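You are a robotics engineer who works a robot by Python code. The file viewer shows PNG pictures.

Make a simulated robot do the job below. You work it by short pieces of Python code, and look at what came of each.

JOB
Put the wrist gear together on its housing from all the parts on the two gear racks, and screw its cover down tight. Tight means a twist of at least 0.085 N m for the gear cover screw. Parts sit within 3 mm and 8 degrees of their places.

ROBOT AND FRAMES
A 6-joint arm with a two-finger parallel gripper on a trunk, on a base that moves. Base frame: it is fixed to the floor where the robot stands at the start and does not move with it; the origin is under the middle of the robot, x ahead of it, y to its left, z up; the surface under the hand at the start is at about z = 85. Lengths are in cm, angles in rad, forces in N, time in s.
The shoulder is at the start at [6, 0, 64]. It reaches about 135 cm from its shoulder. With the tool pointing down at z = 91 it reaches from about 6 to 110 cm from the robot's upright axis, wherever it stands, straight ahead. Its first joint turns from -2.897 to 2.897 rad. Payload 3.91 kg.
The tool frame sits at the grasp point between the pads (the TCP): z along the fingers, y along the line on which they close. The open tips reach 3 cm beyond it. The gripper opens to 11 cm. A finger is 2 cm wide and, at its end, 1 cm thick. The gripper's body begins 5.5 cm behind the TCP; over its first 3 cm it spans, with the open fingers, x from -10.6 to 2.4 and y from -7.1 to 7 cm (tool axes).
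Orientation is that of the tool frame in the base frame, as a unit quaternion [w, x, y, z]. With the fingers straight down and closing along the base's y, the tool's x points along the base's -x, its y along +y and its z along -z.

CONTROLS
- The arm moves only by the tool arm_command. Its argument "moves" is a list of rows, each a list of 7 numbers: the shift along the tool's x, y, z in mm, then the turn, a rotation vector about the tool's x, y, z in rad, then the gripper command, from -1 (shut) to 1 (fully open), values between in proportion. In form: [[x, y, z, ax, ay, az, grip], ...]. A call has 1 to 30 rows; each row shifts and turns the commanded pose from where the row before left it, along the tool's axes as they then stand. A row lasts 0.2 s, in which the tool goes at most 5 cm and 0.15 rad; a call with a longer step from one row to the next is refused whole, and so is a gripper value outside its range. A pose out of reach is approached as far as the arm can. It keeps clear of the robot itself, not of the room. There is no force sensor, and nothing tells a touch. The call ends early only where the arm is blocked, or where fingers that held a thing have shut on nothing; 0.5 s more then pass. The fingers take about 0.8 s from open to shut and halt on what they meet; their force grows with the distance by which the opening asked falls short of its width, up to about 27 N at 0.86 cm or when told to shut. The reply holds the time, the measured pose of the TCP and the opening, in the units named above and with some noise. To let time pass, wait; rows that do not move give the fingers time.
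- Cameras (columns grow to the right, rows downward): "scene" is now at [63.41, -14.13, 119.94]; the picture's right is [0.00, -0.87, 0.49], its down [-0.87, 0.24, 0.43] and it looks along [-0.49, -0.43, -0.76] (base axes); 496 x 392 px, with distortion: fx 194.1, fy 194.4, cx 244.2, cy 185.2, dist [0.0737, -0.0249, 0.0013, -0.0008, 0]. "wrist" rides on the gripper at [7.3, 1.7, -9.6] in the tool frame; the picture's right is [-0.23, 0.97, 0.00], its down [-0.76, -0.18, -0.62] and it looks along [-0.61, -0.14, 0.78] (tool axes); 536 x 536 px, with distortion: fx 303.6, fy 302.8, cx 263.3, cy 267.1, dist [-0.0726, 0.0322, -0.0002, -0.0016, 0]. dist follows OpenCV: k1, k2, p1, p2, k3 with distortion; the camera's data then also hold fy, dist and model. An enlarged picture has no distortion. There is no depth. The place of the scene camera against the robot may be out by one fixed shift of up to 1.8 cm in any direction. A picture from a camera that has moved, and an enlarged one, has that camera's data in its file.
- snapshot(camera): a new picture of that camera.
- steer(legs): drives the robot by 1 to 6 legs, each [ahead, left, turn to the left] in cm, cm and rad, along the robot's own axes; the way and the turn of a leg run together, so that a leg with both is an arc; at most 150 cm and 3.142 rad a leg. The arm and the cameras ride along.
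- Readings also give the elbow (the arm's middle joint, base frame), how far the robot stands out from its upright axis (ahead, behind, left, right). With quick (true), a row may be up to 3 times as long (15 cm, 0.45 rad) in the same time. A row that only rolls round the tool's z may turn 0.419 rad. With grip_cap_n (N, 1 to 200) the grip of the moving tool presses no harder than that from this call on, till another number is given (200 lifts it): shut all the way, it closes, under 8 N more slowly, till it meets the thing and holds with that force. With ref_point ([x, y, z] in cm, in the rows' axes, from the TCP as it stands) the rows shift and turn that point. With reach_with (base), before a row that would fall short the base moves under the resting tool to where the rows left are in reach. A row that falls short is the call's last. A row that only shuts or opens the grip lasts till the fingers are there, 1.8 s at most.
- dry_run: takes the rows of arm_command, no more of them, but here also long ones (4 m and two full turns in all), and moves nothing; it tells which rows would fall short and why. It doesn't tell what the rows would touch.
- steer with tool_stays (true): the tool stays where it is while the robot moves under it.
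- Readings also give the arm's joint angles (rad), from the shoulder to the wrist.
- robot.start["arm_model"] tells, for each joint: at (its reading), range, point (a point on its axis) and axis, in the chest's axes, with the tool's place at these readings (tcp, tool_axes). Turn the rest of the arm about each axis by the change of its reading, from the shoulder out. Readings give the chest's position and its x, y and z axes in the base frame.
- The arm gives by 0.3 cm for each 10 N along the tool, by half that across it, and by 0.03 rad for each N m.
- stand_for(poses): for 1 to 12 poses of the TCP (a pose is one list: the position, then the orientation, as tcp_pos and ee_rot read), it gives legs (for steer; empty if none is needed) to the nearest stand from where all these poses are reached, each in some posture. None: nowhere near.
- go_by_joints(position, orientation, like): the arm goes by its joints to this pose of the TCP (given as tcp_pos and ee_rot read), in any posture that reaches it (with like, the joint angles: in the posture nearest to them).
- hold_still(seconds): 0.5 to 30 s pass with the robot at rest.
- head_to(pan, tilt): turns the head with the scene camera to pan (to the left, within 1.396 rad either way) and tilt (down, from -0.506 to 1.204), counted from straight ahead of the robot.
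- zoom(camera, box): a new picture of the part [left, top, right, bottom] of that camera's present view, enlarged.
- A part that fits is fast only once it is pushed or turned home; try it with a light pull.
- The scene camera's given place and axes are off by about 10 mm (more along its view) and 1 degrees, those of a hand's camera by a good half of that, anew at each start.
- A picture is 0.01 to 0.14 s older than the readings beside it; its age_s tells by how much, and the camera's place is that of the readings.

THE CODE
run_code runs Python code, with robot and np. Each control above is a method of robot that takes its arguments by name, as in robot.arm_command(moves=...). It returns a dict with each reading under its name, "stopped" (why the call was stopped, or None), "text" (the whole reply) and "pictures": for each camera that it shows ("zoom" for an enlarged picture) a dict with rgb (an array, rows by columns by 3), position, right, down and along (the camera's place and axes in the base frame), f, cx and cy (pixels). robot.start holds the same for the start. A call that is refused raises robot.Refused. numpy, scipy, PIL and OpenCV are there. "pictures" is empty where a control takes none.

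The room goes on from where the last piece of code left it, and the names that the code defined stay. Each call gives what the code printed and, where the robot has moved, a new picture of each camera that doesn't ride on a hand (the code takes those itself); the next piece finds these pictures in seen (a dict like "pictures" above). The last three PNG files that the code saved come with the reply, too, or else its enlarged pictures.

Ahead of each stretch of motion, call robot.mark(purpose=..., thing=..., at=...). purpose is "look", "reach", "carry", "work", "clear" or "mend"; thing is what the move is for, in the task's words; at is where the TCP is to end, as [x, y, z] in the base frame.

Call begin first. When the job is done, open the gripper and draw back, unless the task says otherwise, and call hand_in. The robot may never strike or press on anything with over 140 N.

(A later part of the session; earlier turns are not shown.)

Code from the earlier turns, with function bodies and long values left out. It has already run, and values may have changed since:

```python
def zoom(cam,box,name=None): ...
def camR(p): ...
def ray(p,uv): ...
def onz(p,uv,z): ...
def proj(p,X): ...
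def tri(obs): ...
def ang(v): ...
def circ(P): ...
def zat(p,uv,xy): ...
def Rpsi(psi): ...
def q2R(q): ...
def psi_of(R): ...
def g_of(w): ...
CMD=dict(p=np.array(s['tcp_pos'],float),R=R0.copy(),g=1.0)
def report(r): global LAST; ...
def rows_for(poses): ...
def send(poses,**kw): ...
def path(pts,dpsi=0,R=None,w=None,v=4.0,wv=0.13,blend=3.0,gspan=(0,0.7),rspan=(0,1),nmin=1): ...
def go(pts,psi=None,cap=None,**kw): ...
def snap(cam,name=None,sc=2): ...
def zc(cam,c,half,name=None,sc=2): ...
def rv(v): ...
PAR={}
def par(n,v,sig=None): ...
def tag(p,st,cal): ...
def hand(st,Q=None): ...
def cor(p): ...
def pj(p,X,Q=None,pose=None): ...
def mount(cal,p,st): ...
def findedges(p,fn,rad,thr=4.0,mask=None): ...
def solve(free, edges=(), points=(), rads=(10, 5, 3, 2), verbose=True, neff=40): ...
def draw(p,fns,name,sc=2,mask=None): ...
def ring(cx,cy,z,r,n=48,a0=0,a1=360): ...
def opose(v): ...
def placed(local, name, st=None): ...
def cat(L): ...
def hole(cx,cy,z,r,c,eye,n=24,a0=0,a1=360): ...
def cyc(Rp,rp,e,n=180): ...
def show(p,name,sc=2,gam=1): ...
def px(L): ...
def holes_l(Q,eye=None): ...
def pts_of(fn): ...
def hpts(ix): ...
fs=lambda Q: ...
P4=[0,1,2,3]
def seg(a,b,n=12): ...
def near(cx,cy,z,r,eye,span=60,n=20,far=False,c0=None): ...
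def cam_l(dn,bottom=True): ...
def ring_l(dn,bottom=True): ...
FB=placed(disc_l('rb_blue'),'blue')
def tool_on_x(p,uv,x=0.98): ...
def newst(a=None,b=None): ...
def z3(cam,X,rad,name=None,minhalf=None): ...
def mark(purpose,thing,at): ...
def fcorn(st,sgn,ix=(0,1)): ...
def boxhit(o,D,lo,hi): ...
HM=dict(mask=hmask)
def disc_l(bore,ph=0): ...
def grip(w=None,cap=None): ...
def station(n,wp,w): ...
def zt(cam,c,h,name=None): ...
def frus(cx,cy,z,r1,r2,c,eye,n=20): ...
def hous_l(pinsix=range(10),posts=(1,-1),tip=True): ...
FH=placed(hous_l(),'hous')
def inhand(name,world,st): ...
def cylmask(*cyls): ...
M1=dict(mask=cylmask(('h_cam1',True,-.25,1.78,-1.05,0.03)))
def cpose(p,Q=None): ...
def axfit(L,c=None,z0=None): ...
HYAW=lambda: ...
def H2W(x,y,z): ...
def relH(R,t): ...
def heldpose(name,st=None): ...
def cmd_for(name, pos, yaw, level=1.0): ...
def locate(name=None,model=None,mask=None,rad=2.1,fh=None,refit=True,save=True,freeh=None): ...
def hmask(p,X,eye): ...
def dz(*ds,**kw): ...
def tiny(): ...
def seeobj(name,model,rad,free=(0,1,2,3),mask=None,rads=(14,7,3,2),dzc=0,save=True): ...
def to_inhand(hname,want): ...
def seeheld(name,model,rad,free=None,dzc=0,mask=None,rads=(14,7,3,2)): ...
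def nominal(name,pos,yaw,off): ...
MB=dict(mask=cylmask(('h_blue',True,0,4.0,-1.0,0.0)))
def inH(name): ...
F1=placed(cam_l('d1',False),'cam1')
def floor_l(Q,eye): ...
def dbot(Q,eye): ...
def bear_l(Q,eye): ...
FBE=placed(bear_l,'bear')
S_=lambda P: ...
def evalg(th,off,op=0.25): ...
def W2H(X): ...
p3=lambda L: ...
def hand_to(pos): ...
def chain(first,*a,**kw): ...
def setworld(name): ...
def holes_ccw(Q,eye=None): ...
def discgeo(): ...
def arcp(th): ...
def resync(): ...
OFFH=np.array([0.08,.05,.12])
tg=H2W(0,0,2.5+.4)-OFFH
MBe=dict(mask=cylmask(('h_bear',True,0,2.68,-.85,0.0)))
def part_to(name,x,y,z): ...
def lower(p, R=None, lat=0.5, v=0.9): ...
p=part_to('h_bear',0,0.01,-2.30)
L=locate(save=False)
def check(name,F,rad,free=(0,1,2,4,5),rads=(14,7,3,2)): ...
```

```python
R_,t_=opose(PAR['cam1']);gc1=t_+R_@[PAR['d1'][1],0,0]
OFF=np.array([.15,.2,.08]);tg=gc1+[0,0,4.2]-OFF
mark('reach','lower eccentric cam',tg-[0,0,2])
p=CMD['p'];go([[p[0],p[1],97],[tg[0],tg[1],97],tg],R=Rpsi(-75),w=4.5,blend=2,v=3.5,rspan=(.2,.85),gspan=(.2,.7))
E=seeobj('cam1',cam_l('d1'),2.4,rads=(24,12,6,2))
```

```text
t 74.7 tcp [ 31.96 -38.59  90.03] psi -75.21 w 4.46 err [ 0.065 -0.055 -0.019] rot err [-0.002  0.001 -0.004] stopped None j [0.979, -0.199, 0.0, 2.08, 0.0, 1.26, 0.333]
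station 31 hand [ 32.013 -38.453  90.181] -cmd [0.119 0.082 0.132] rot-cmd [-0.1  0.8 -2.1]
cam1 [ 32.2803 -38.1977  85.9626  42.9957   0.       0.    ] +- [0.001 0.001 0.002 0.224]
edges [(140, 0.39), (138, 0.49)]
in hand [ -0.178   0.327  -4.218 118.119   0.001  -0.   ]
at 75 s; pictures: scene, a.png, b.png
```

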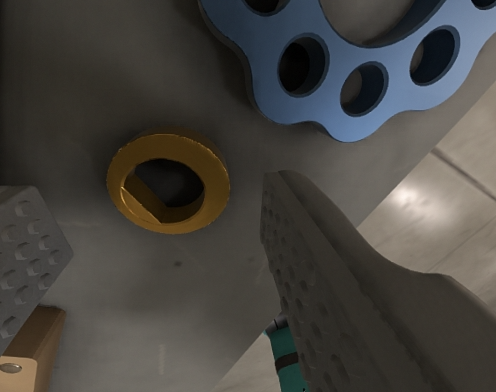

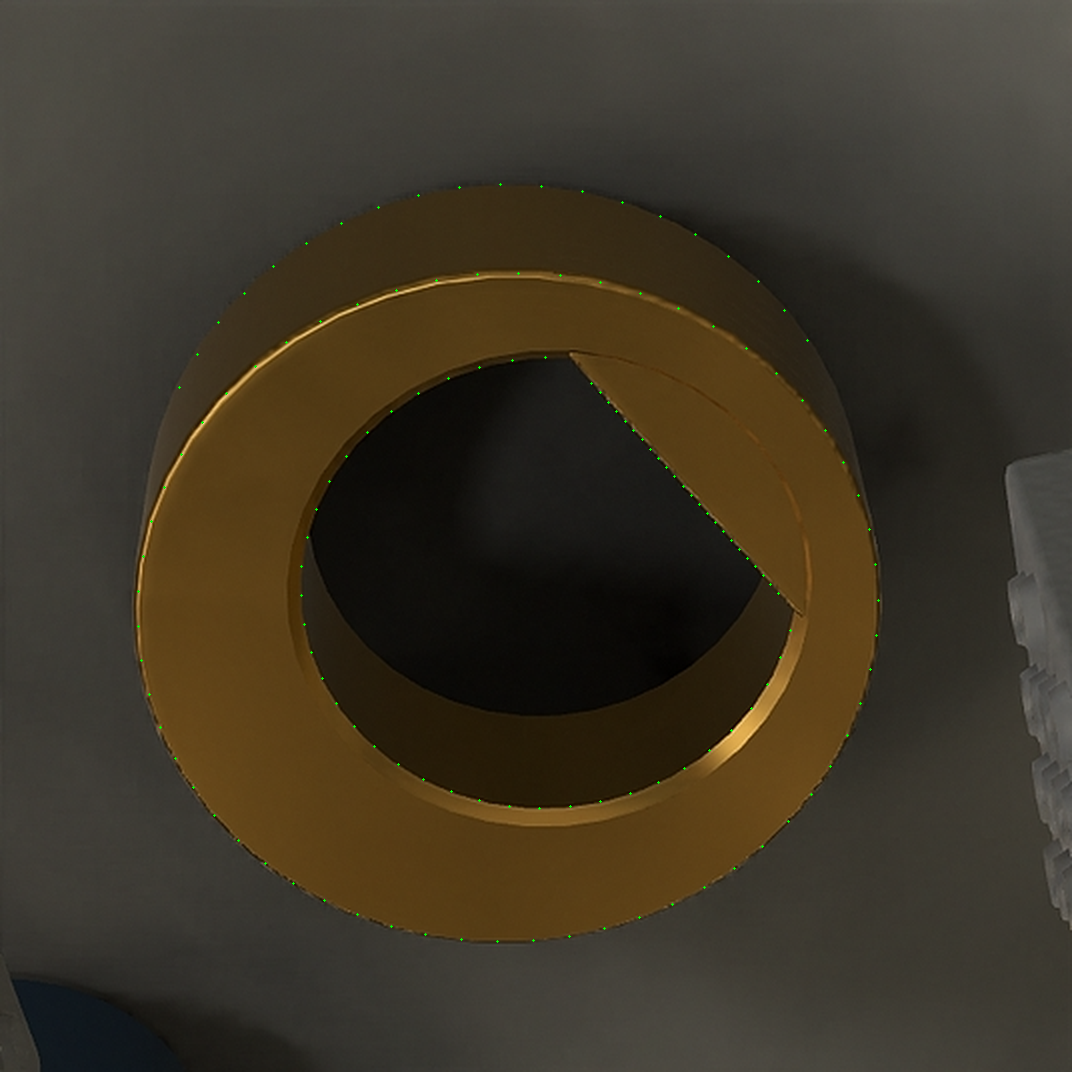

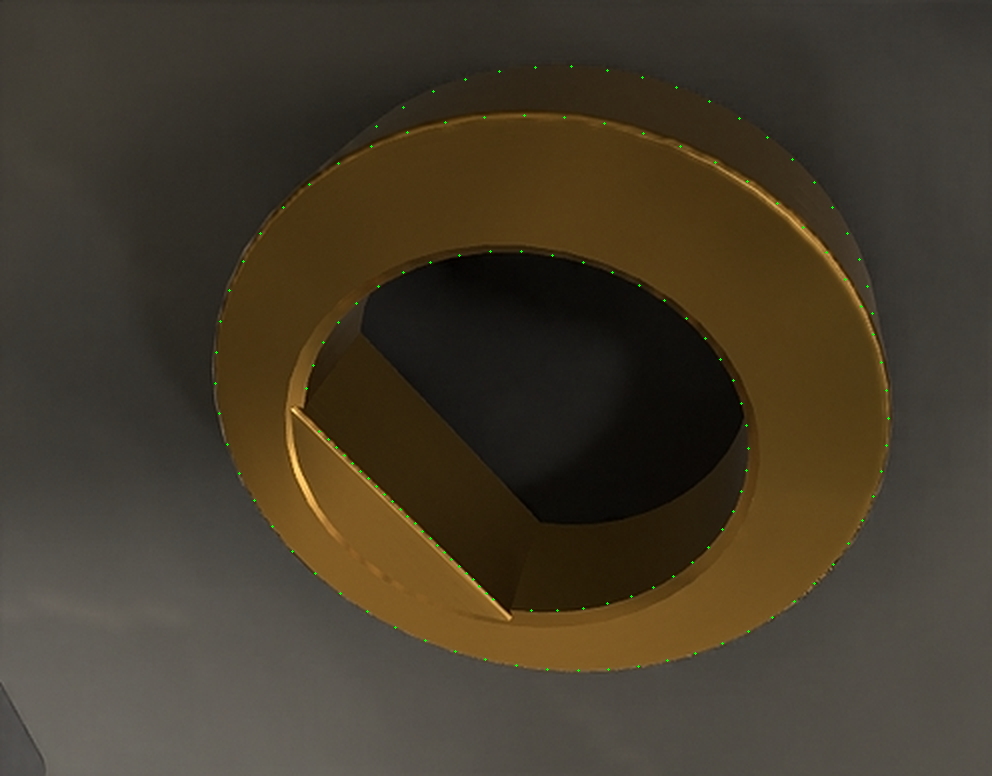

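```python
def camwant(h,e,z): a=np.radians(PAR[h][3]);return [-e*np.cos(a),-e*np.sin(a),z]
wnt=camwant('h_cam1',-.247,-2.28)
go([to_inhand('h_cam1',wnt)],v=0.9);grip(cap=15);PAR['h_cam1'][:3]=wnt
E=seeheld('h_cam1',cam_l('d1'),2.3,rads=(24,12,6,2))
OFFH=np.array([.15,.15,.12])
p,R=nominal('h_cam1',H2W(0.05,0,0.1),HYAW(),OFFH)
mark('carry','lower eccentric cam',p-[0,0,2.1])
c=CMD['p'];go([[c[0],c[1],97.3],[p[0],p[1],97.3],p],R=R,blend=1.8,v=3.5,rspan=(.1,.8))
L=locate('h_cam1',cam_l('d1'),M1,save=False);draw(L['a'],[L['G'],FH],'c.png')
```

```text
t 75.7 tcp [ 32.21 -38.47  88.25] psi -75.21 w 4.46 err [ 0.227 -0.022  0.14 ] rot err [-0.002  0.001 -0.004] stopped None j [0.976, -0.192, 0.0, 2.108, 0.0, 1.223, 0.337]
t 77.0 tcp [ 32.19 -38.47  88.24] psi -75.21 w 3.28 err [ 0.207 -0.022  0.13 ] rot err [ 0.002  0.006 -0.004] stopped None j [0.976, -0.19, 0.0, 2.108, -0.002, 1.227, 0.337]
station 32 hand [ 32.075 -38.324  88.2  ] -cmd [0.093 0.124 0.089] rot-cmd [ 3.9  3.5 -1.1]
h_cam1 [ -0.0887   0.2325  -2.2463 118.0055  -0.0092   0.0013] +- [0.001 0.001 0.001 0.198 0.002 0.001]
edges [(124, 0.3), (121, 0.42)]
t 79.8 tcp [ 41.76 -47.9   93.37] psi -40.35 w 3.28 err [0.138 0.158 0.009] rot err [ 0.001  0.004 -0.002] stopped None j [0.93, 0.012, 0.0, 1.81, -0.002, 1.319, -0.227]
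station 33 hand [ 41.666 -47.736  93.438] -cmd [0.044 0.322 0.078] rot-cmd [-0.1  2.8 -0.4]
h_cam1 [ -0.0903   0.2307  -2.2402 118.6041  -0.0032   0.0086] +- [0.001 0.001 0.001 0.191 0.002 0.001]
edges [(122, 0.42), (123, 0.26)]
st33 [ 0.0677  0.0177 -0.0976  0.0001 -0.0006 -0.0008] +- [0.011 0.007 0.005 0.001 0.001 0.   ]
edges [(399, 0.17), (183, 0.31)]
hand [ 41.734 -47.721  93.343] -cmd [ 0.112  0.337 -0.018] rot-cmd [-0.1  2.2 -1.3] in housing [  -0.023    0.108    2.209 -118.078    2.161    0.545]
PART in housing [ 0.222  0.083 -0.032  0.526 11.219 -0.688]
at 80 s; pictures: scene, a.png, b.png, c.png
```

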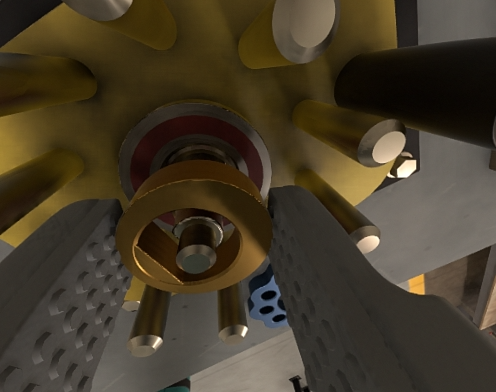

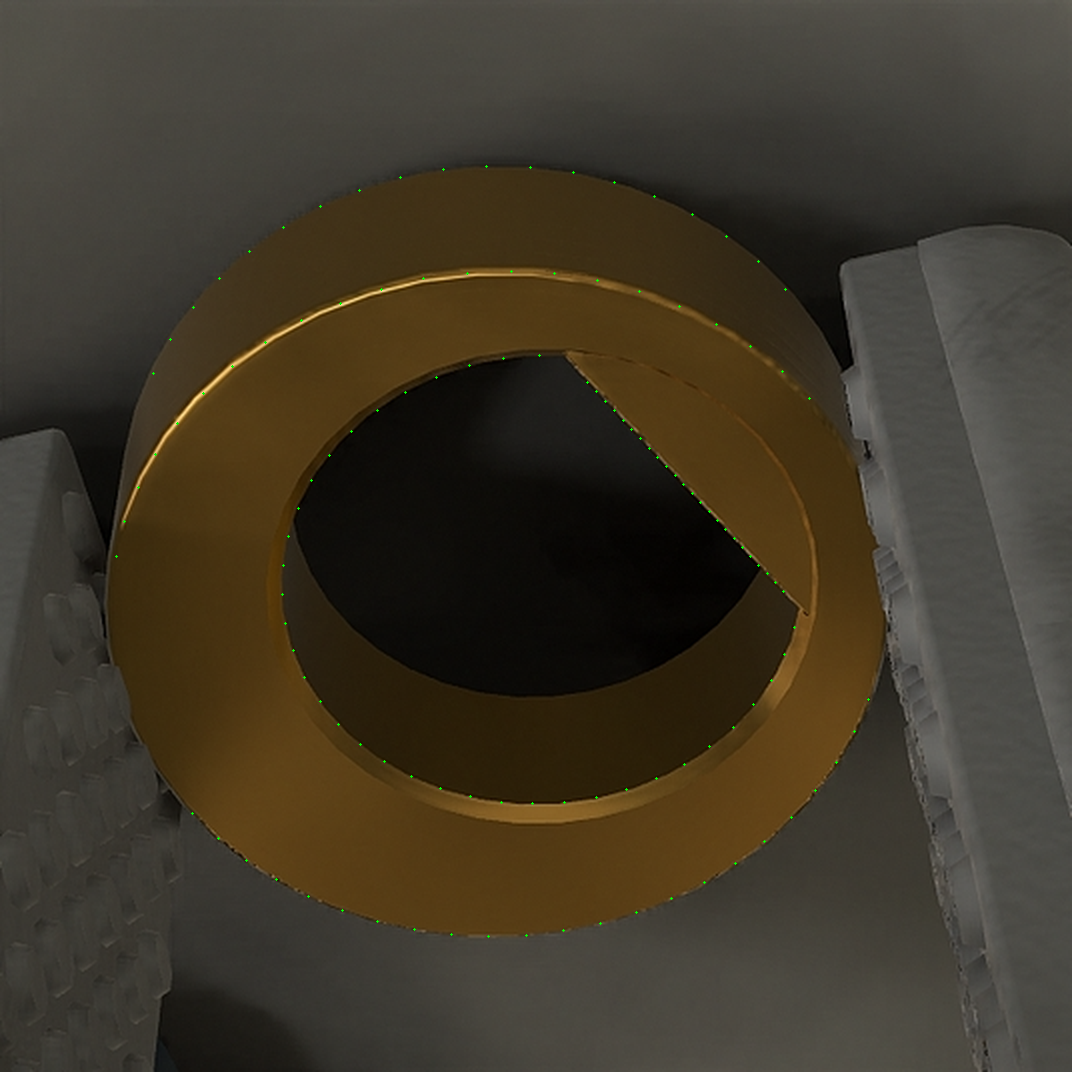

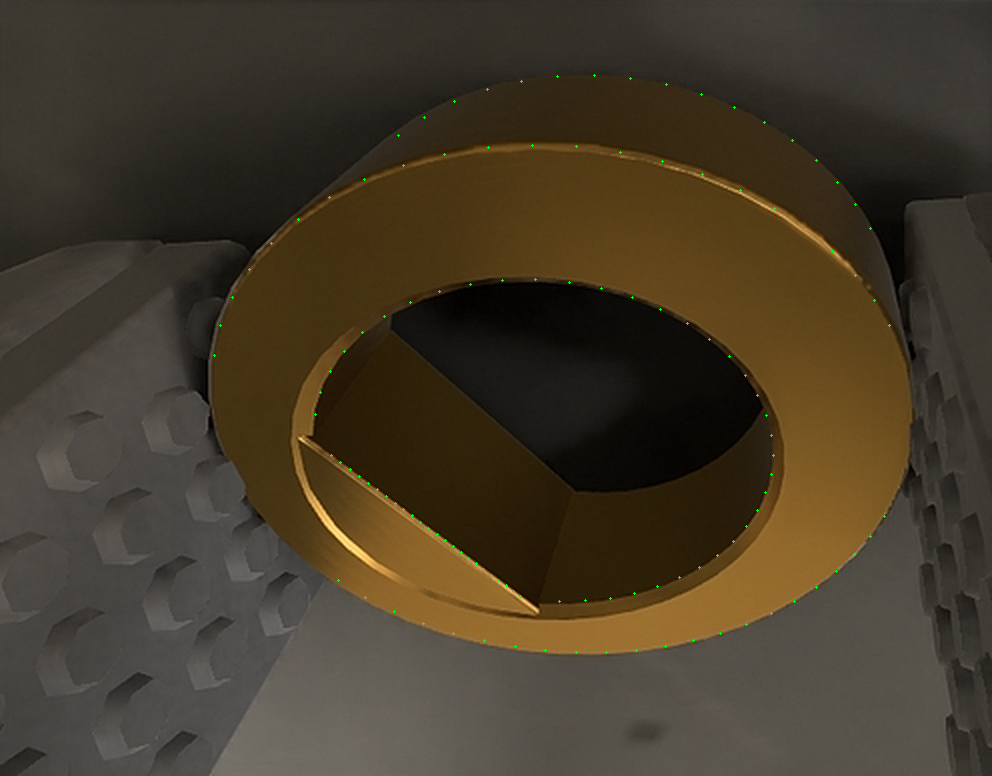

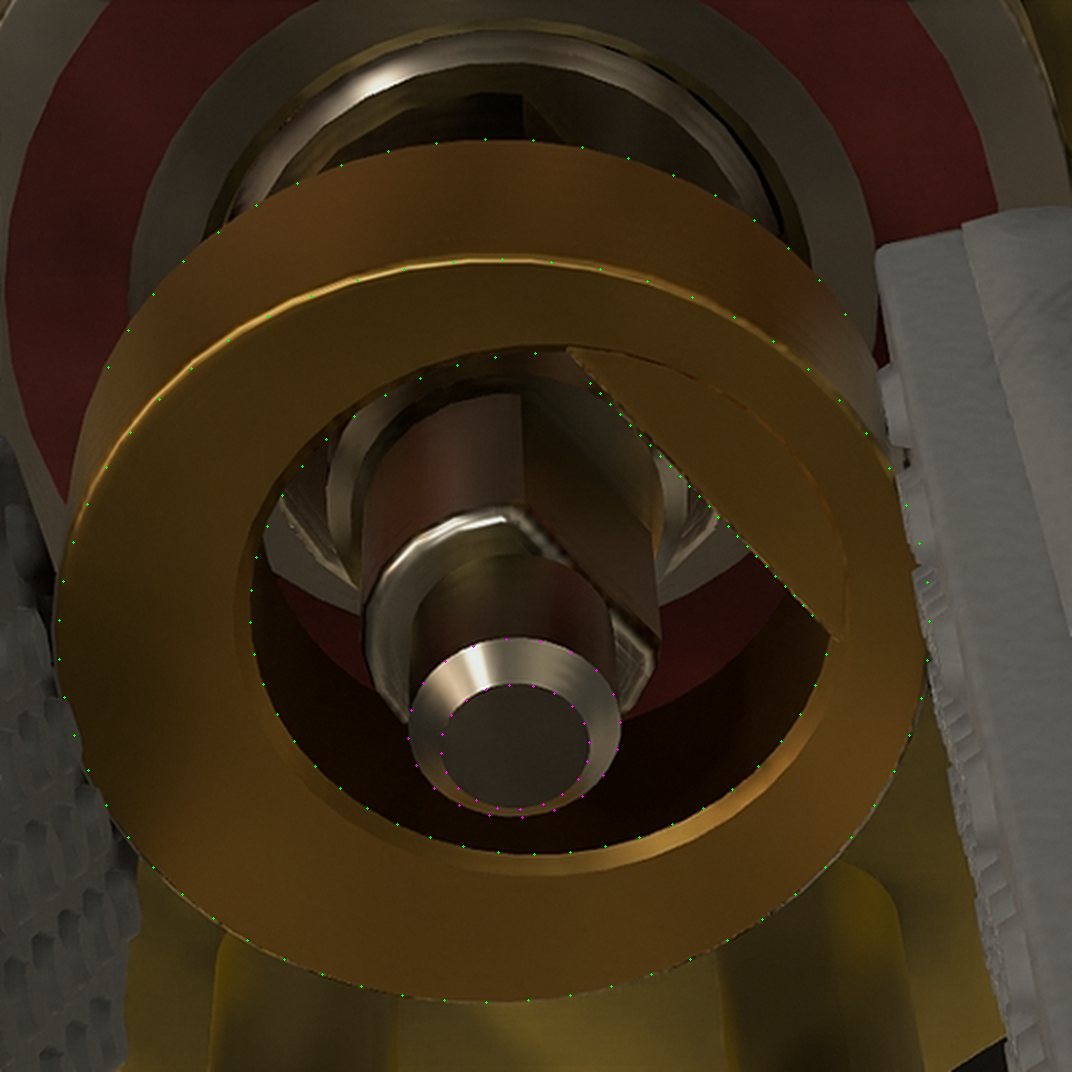

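```python
PAR['h_cam1'][3:]=[118.1,-.005,.003]
lower(part_to('h_cam1',0.02,0.01,-0.72),lat=.25,v=.5)
L=locate('h_cam1',cam_l('d1'),M1,save=False,refit=False);tiny()
```

```text
t 80.8 tcp [ 41.81 -48.11  92.78] psi -40.35 w 3.28 err [0.159 0.161 0.108] rot err [ 0.003  0.003 -0.002] stopped None j [0.934, 0.019, 0.0, 1.812, 0.0, 1.311, -0.23]
station 34 hand [ 41.826 -48.041  92.734] -cmd [0.175 0.23  0.062] rot-cmd [ 3.3  3.7 -2.3]
st34 [-0.0184  0.0251  0.0621 -0.0011 -0.0011  0.0008] +- [0.009 0.006 0.004 0.001 0.001 0.   ]
edges [(397, 0.2), (179, 0.32)]
hand [ 41.823 -48.023  92.807] -cmd [0.172 0.248 0.135] rot-cmd [ 2.2  2.6 -1.5] in housing [  -0.299   -0.043    1.673 -118.091    3.025   -1.57 ]
PART in housing [-0.049 -0.065 -0.567  0.01   8.026  1.428]
at 81 s; pictures: scene, t.png
```

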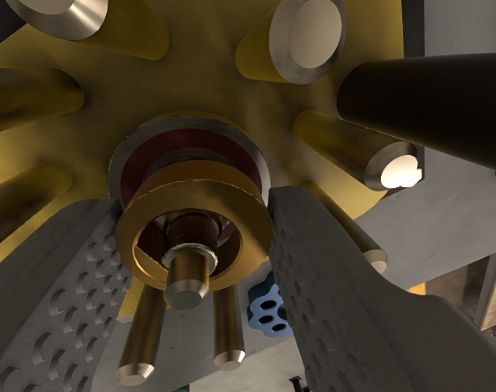

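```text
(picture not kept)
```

```python
p=part_to('h_cam1',0.008,-0.005,-2.1);mark('work','lower eccentric cam',p)
lower(p,lat=.25,v=.4)
L=locate('h_cam1',cam_l('d1'),M1,save=False,freeh=[0,1,2]);show(L['a'],'a.png')
```

```text
t 82.4 tcp [ 41.82 -48.17  91.47] psi -40.35 w 3.28 err [0.216 0.032 0.331] rot err [ 0.002 -0.001 -0.002] stopped None j [0.934, 0.023, 0.0, 1.836, 0.0, 1.281, -0.23]
station 35 hand [ 41.827 -48.019  91.468] -cmd [0.222 0.183 0.329] rot-cmd [ 0.9 -0.8 -1.1]
h_cam1 [ -0.0912   0.2388  -2.232  118.1     -0.005    0.003 ] +- [0.001 0.001 0.001]
edges [(102, 0.61), (88, 0.51)]
st35 [-0.0281  0.0822 -0.1014 -0.0043  0.0009 -0.001 ] +- [0.011 0.007 0.008 0.001 0.001 0.   ]
edges [(341, 0.25), (13, 0.65)]
hand [ 41.784 -47.982  91.389] -cmd [0.18 0.22 0.25] rot-cmd [-3.4  0.1 -2.1] in housing [  -0.267    0.004    0.254 -118.127   -0.644    3.307]
PART in housing [-0.021 -0.03  -1.978 -0.027  4.359  6.302]
at 82 s; pictures: scene, a.png
```

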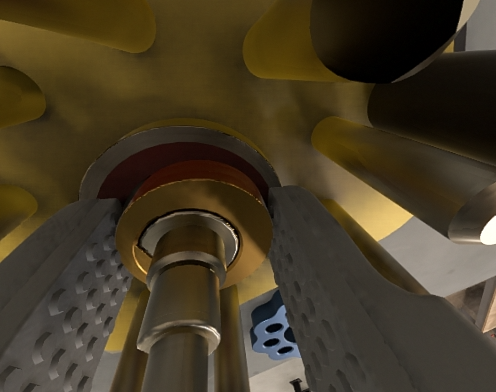

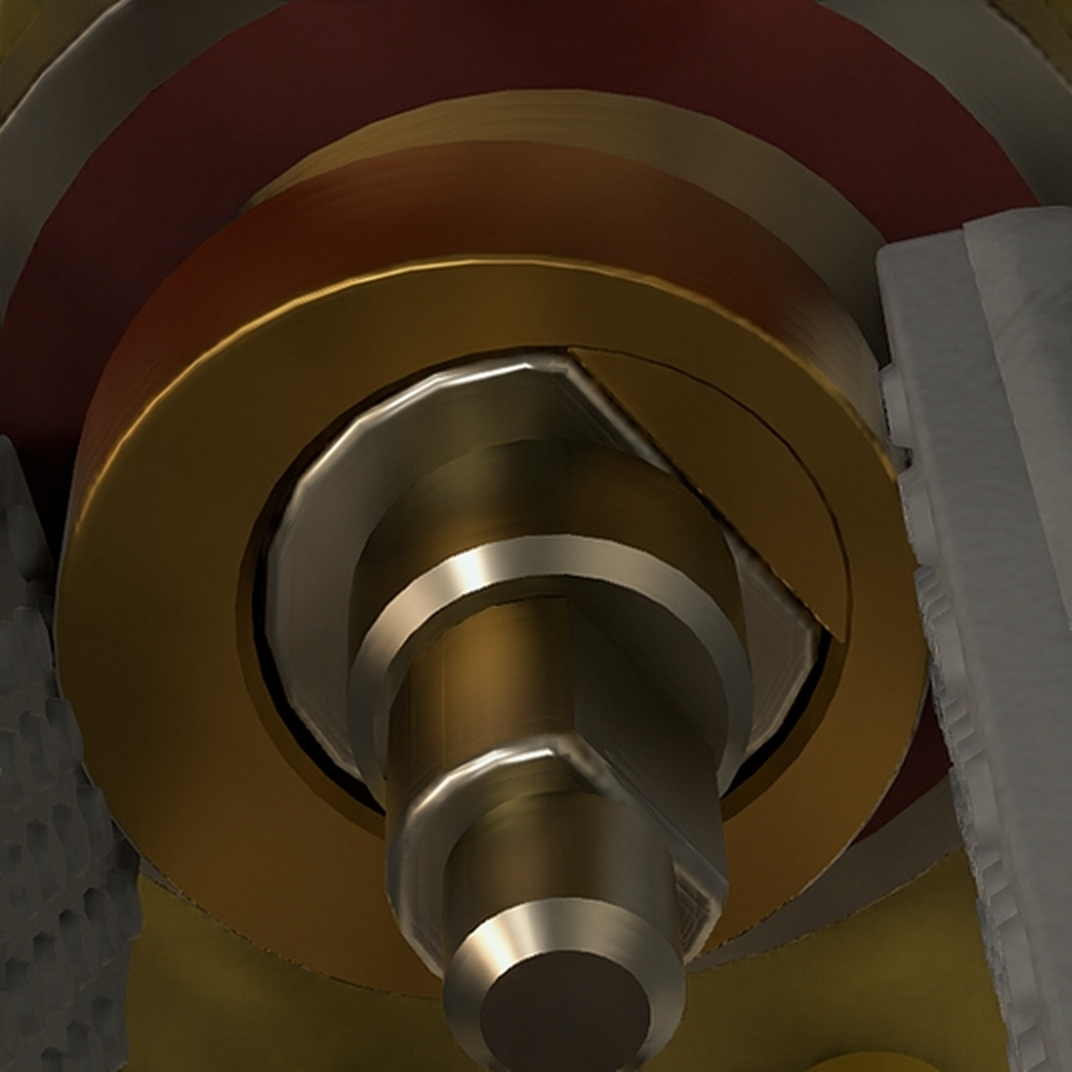

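```python
dz(-.12,-.15,0)
mark('clear','lower eccentric cam',CMD['p']+[0,0,6]);grip(3.8)
OFF=np.array([.1,.15,.12]);tg=PAR['blue'][:3]+[0,0,4.2]-OFF
mark('reach','blue disc',tg-[0,0,1.65])
p=CMD['p'];go([[p[0],p[1],97],[tg[0],tg[1],97],tg],R=Rpsi(-41.5),w=9.3,blend=2,v=3.5,gspan=(.22,.7),rspan=(.2,.8))
E=seeobj('blue',disc_l('rb_blue'),4.4,save=False)
h=PAR['h_blue'];dps=(h[3]+90+20)%40-20;print(dps)
go([to_inhand('h_blue',[0,.095,-2.55])],dpsi=dps,v=0.8)
E=seeobj('blue',disc_l('rb_blue'),4.4)
```

```text
t 83.2 tcp [ 41.78 -48.16  91.47] psi -40.35 w 3.28 err [0.176 0.042 0.331] rot err [ 0.003  0.001 -0.002] stopped None j [0.934, 0.023, 0.0, 1.836, 0.0, 1.283, -0.23]
t 84.5 tcp [ 41.6  -48.1   91.19] psi -40.35 w 3.83 err [-0.004  0.102  0.051] rot err [ 0.002 -0.001 -0.002] stopped None j [0.935, 0.021, 0.0, 1.84, 0.0, 1.278, -0.23]
t 86.9 tcp [ 28.48 -44.72  90.12] psi -41.33 w 9.25 err [0.122 0.209 0.064] rot err [ 0.001 -0.003  0.003] stopped None j [1.108, -0.138, 0.0, 2.021, 0.003, 1.255, -0.387]
station 36 hand [ 28.579 -44.629  90.255] -cmd [0.221 0.3   0.199] rot-cmd [ 3.6 -1.5  4. ]
blue [ 28.5575 -44.7658  85.9442  68.5206   0.       0.    ] +- [0.002 0.002 0.004 0.051]
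edges [(402, 0.26), (406, 0.35)]
in hand [  0.079  -0.133  -4.31  109.794  -0.004  -0.001]
-0.2062346086368052
t 88.0 tcp [ 28.41 -45.05  88.38] psi -41.73 w 9.25 err [0.14  0.096 0.085] rot err [ 0.003  0.001 -0.   ] stopped None j [1.114, -0.126, 0.0, 2.046, 0.003, 1.222, -0.386]
station 37 hand [ 28.292 -44.917  88.389] -cmd [0.022 0.229 0.094] rot-cmd [ 3.4  0.1 -1. ]
blue [ 28.4469 -44.7873  85.903   68.5234   0.       0.    ] +- [0.002 0.002 0.003 0.048]
edges [(400, 0.31), (369, 0.4)]
in hand [  0.035   0.194  -2.486 110.285  -0.002  -0.002]
at 88 s; pictures: scene, t.png, a.png, b.png
```

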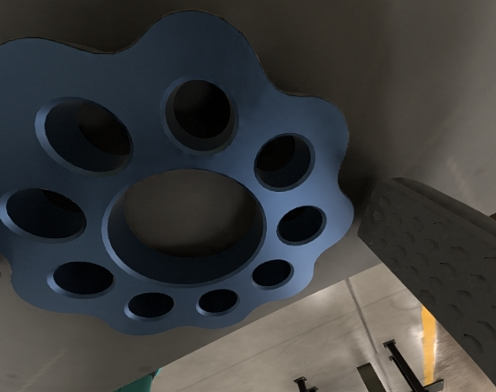

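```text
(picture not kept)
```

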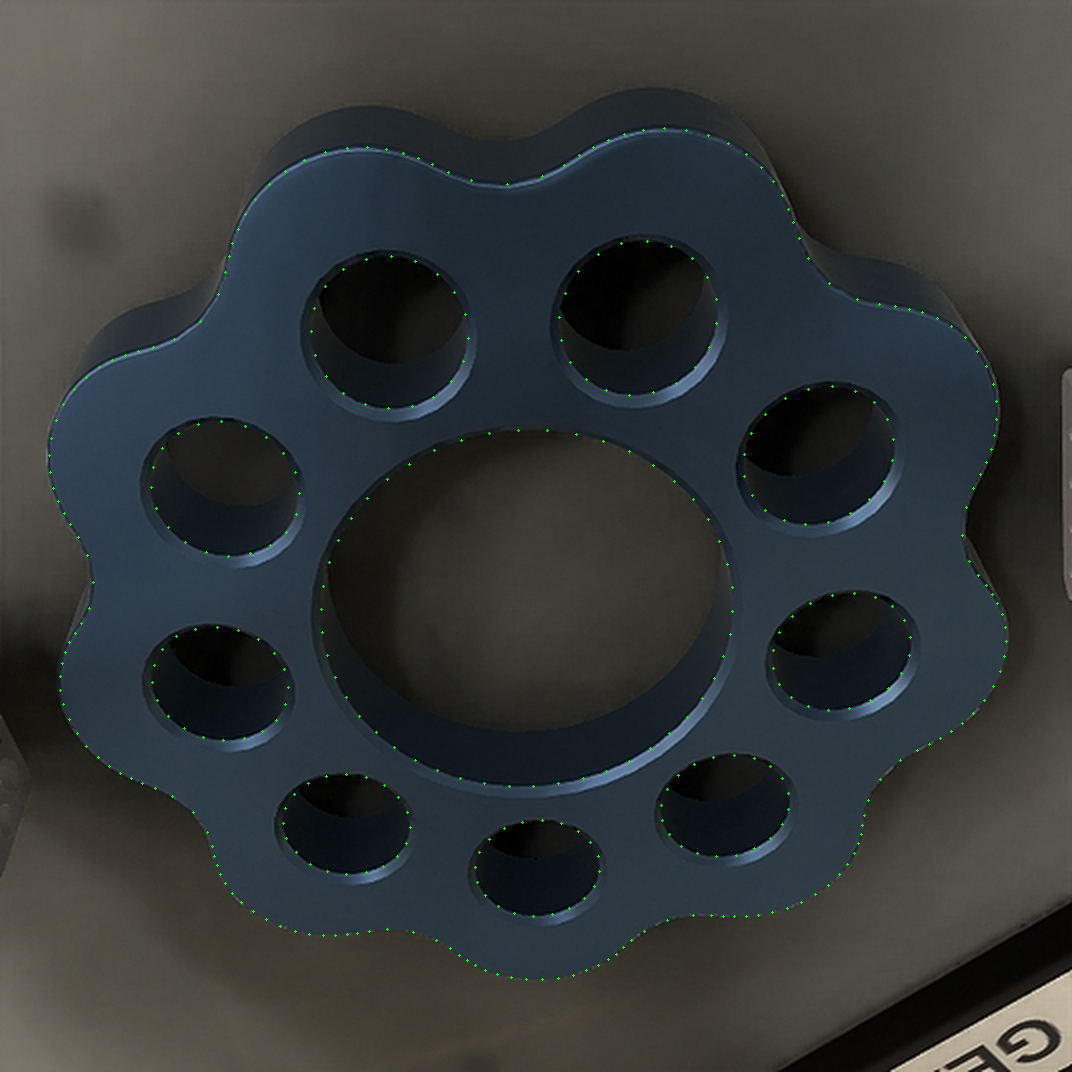

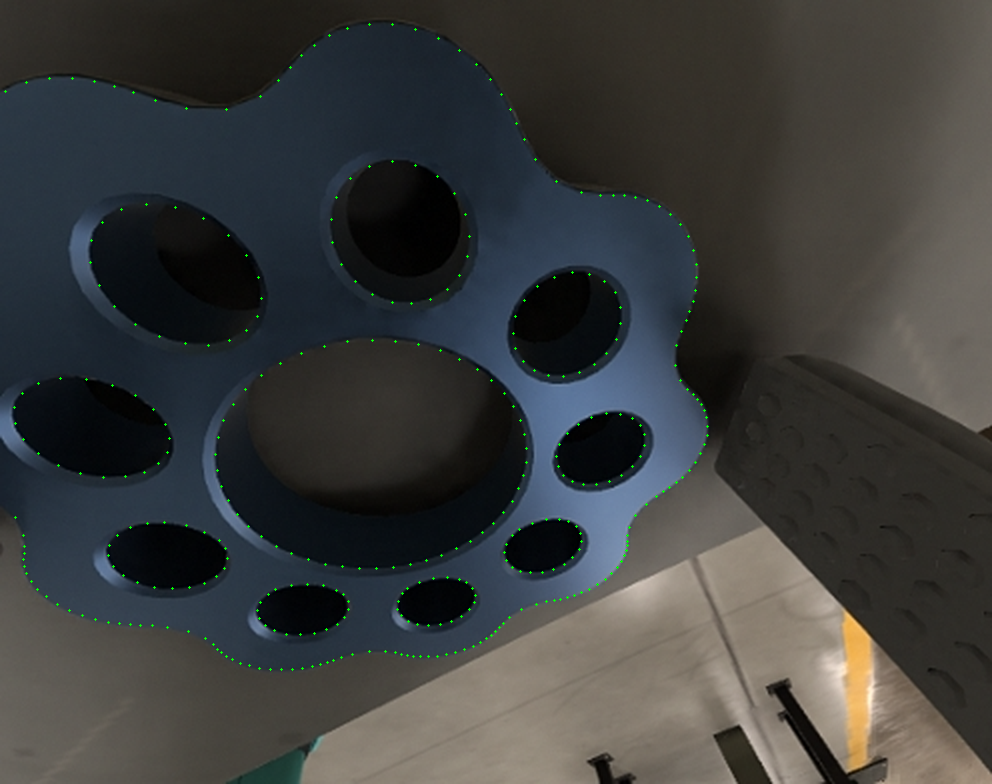

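```python
grip(cap=18);PAR['h_blue'][1]=.093
E=seeheld('h_blue',disc_l('rb_blue'),4.6)
OFFH=np.array([.13,.3,.05])
p,R=nominal('h_blue',H2W(-.25,0,1.6),HYAW(),OFFH)
mark('carry','blue disc',p-[0,0,1])
c=CMD['p'];go([[c[0],c[1],97.8],[p[0],p[1],97.8],p],R=R,blend=1.8,v=3.3,rspan=(.1,.8))
L=locate('h_blue',disc_l('rb_blue'),MB,rad=4.5,save=False);draw(L['a'],[L['G']],'c.png')
```

```text
t 89.0 tcp [ 28.43 -45.08  88.35] psi -41.73 w 7.99 err [0.16  0.066 0.055] rot err [ 0.003  0.003 -0.   ] stopped None j [1.114, -0.126, 0.0, 2.044, 0.002, 1.223, -0.386]
station 38 hand [ 28.312 -44.94   88.353] -cmd [0.043 0.206 0.058] rot-cmd [ 5.1  1.3 -0.7]
h_blue [ -0.0197   0.0926  -2.4465 110.0357  -0.0001  -0.0027] +- [0.002 0.002 0.003 0.05  0.001 0.001]
edges [(385, 0.29), (363, 0.34)]
t 91.7 tcp [ 41.72 -48.25  95.41] psi -32.41 w 7.99 err [0.092 0.105 0.279] rot err [-0.002  0.001 -0.003] stopped None j [0.934, 0.01, 0.0, 1.775, -0.002, 1.349, -0.368]
station 39 hand [ 41.785 -48.101  95.365] -cmd [0.157 0.254 0.234] rot-cmd [-1.8 -0.9 -1.8]
h_blue [ -0.021    0.093   -2.4432 110.0512   0.0001  -0.0027] +- [0.002 0.002 0.003 0.049 0.001 0.001]
edges [(394, 0.24), (379, 0.38)]
st39 [ 0.0542  0.0339 -0.0662 -0.0012  0.0031 -0.0018] +- [0.014 0.009 0.008 0.001 0.001 0.   ]
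edges [(212, 0.15), (89, 0.3)]
hand [ 41.8   -48.087  95.289] -cmd [0.172 0.268 0.158] rot-cmd [-3.   2.2 -3.5] in housing [  -0.367   -0.035    4.154 -110.237    1.491    3.411]
PART in housing [-0.28  -0.044  1.711 -0.186 -1.056  4.255]
at 92 s; pictures: scene, a.png, b.png, c.png
```

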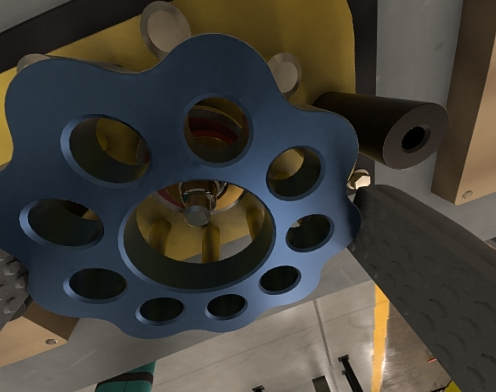

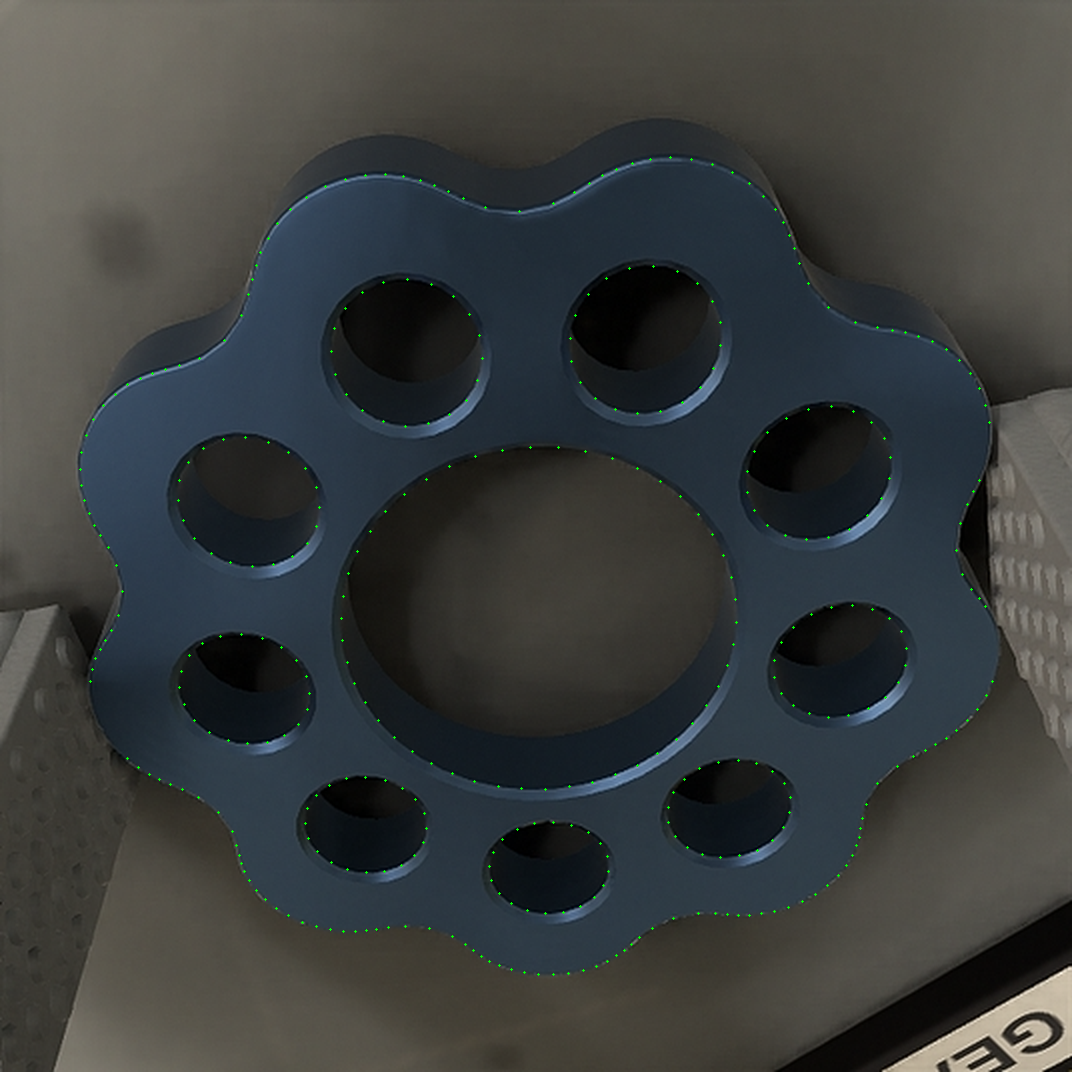

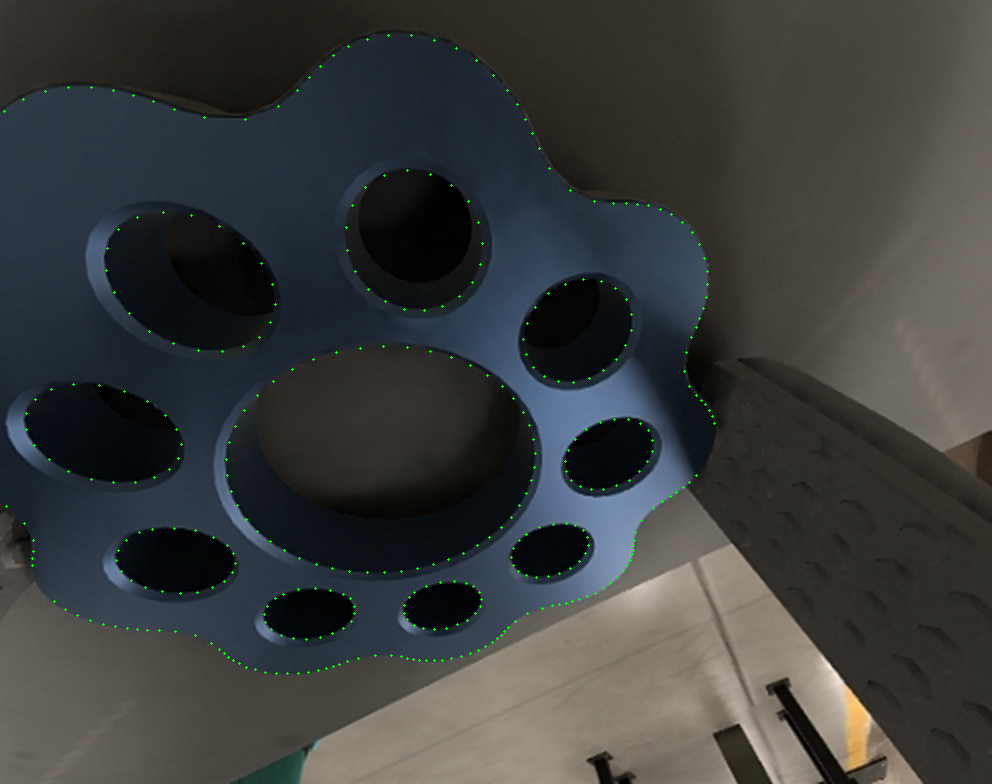

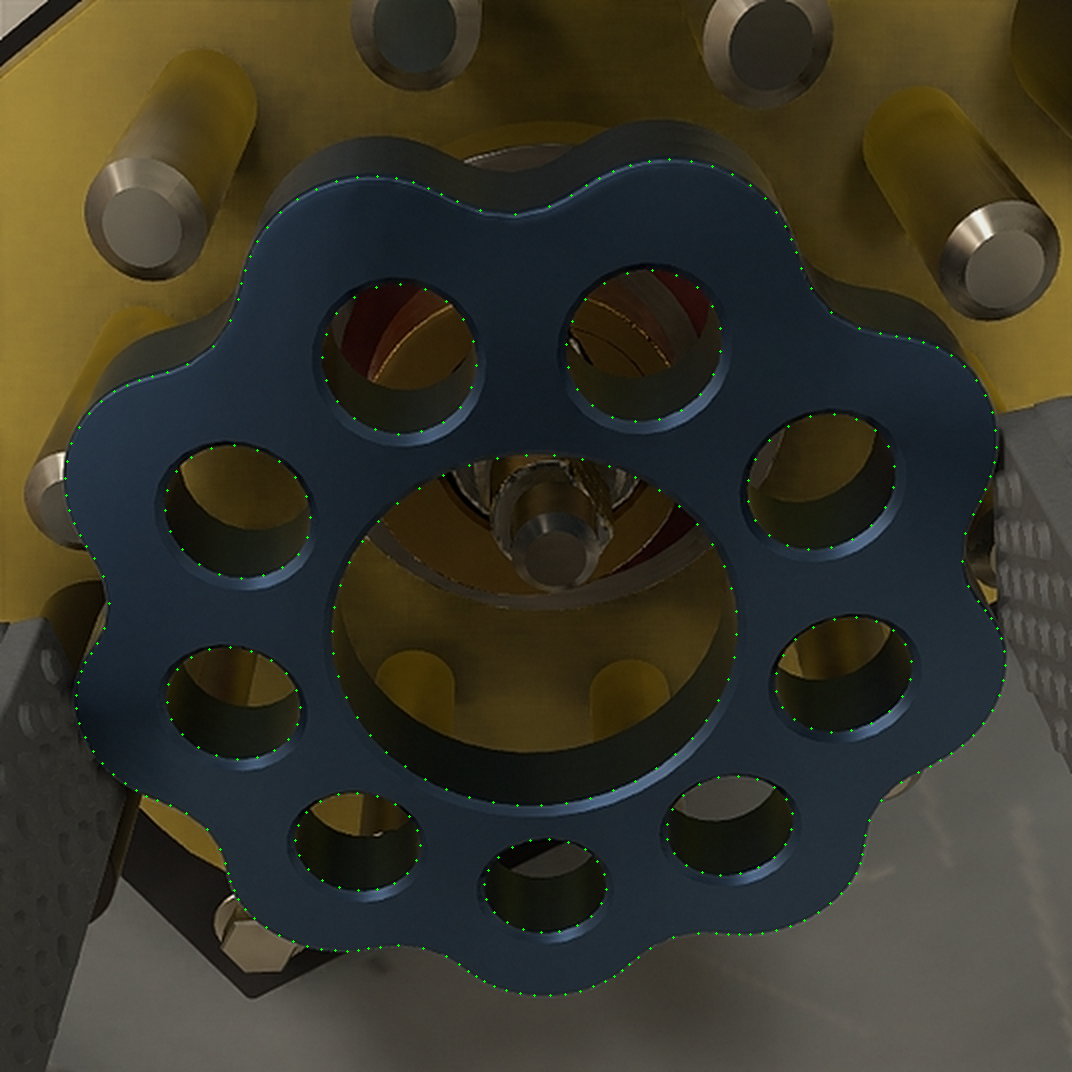

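```python
lower(part_to('h_blue',-.26,-.01,0.54),lat=.4,v=.4)
L=locate('h_blue',disc_l('rb_blue'),MB,rad=4.5,save=False)
v=relH(*heldpose('h_blue'))
if abs(v[0]+.255)<.06 and abs(v[1]+.01)<.06 and v[2]<.7 and abs(v[4:]).max()<15:
    grip(8.9);L=locate(save=False);PAR['blue'][:]=[*H2W(-.26,-.02,-2.03),HYAW(),0,0]
    check('blue',FB,4.8,free=range(6))
else: show(L['a'],'a.png')
```

```text
t 92.9 tcp [ 41.72 -48.31  94.24] psi -32.41 w 7.99 err [0.12  0.018 0.28 ] rot err [-0.002  0.001 -0.003] stopped None j [0.934, 0.014, 0.0, 1.792, 0.0, 1.33, -0.368]
station 40 hand [ 41.676 -48.147  94.137] -cmd [0.076 0.181 0.178] rot-cmd [-2.9  1.5 -2.9]
h_blue [ -0.0209   0.0949  -2.4407 110.0443  -0.0004  -0.0025] +- [0.002 0.002 0.003 0.049 0.001 0.001]
edges [(393, 0.22), (383, 0.36)]
st40 [ 0.1104  0.0752  0.0469 -0.0002 -0.0001 -0.0006] +- [0.011 0.008 0.008 0.001 0.001 0.   ]
edges [(251, 0.15), (92, 0.23)]
hand [ 41.784 -48.076  94.186] -cmd [0.184 0.252 0.226] rot-cmd [-3.1  1.5 -3.5] in housing [  -0.359   -0.016    3.051 -110.234    0.778    3.287]
PART in housing [-0.271 -0.027  0.61  -0.19  -1.402  4.527]
t 93.5 tcp [ 41.73 -48.36  94.23] psi -32.41 w 8.87 err [ 0.13  -0.032  0.27 ] rot err [ 0.002 -0.001 -0.003] stopped None j [0.935, 0.016, 0.0, 1.791, 0.002, 1.333, -0.372]
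station 41 hand [ 41.955 -48.142  94.154] -cmd [0.355 0.186 0.194] rot-cmd [ 0.3 -1.1 -0.2]
st41 [-0.1398  0.0272  0.02   -0.0003  0.0015 -0.0015] +- [0.01  0.007 0.006 0.001 0.001 0.   ]
edges [(441, 0.17), (377, 0.25)]
hand [ 41.793 -48.126  94.168] -cmd [0.193 0.202 0.208] rot-cmd [ 0.   0.4 -1.7] in housing [  -0.406   -0.035    3.033 -110.135    0.422    0.075]
blue [ 41.8344 -47.9526  89.1141  75.4431   0.0008   0.0004] +- [0.002 0.002 0.004 0.05  0.002 0.002]
edges [(391, 0.34), (388, 0.3)]
blue in housing [-0.228 -0.039 -2.02  -2.334  0.514 -0.671]
at 94 s; pictures: scene, a.png
```

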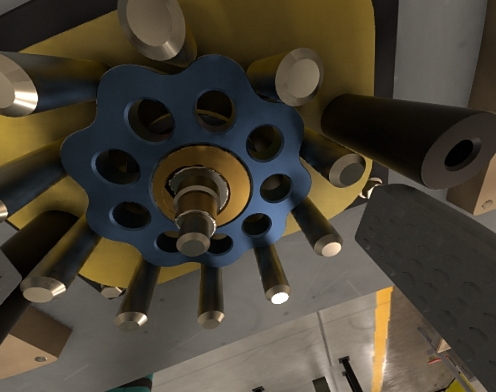

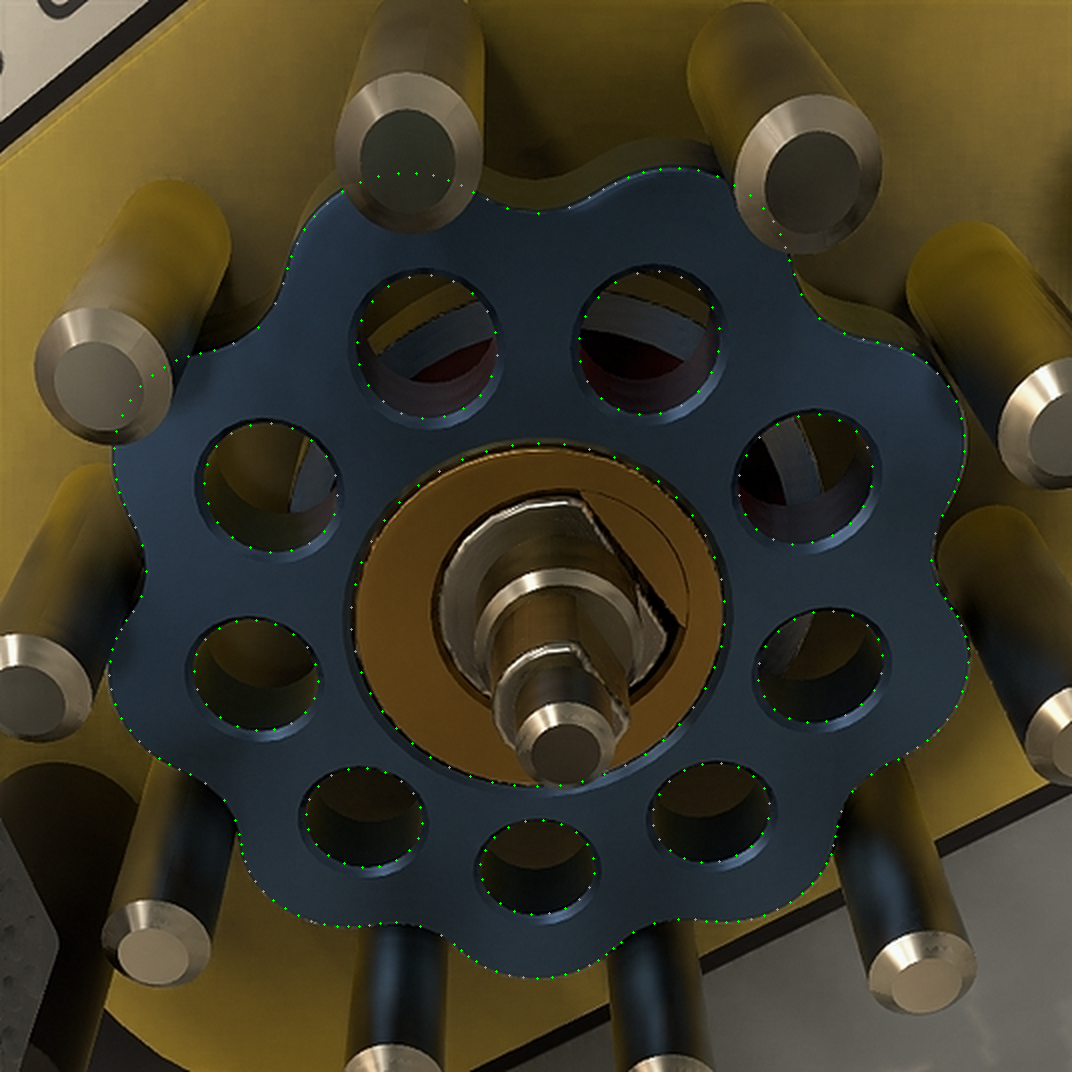

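```python
PAR['cam1'][:]=[*H2W(0,0,-2.02),HYAW()+4,0,0];check('cam1',F1,2.2,free=P4,rads=(8,4,2))
OFF=np.array([.15,.2,.15]);tg=PAR['spacer'][:3]+[0,0,4.2]-OFF
mark('reach','spacer',tg-[0,0,1.8])
p=CMD['p'];go([[p[0],p[1],96.3],[tg[0],tg[1],96.3],tg],w=5.2,blend=2,v=3.5,gspan=(.15,.7))
E=seeobj('spacer',ring_l('ds'),2.6,free=(0,1,2),rads=(24,12,6,2))
```

```text
cam1 [ 41.8585 -47.6921  89.1286  83.2745   0.       0.    ] +- [0.001 0.001 0.002 0.227]
edges [(107, 0.46), (96, 0.49)]
cam1 in housing [ 0.032 -0.008 -2.006  5.497 -0.     0.   ]
t 96.2 tcp [ 52.78 -29.82  91.69] psi -32.27 w 5.15 err [0.077 0.059 0.127] rot err [ 0.002 -0.001 -0.   ] stopped None j [0.571, -0.054, 0.0, 1.909, 0.002, 1.286, -0.007]
station 42 hand [ 52.705 -29.725  91.858] -cmd [0.001 0.154 0.294] rot-cmd [ 3.4  0.7 -0.8]
spacer [ 52.8665 -29.6523  87.5409   0.       0.       0.    ] +- [0.001 0.001 0.002]
edges [(116, 0.65), (115, 0.49)]
in hand [ 0.109  0.137 -4.317 32.302 -0.003 -0.002]
at 96 s; pictures: scene, a.png, b.png
```

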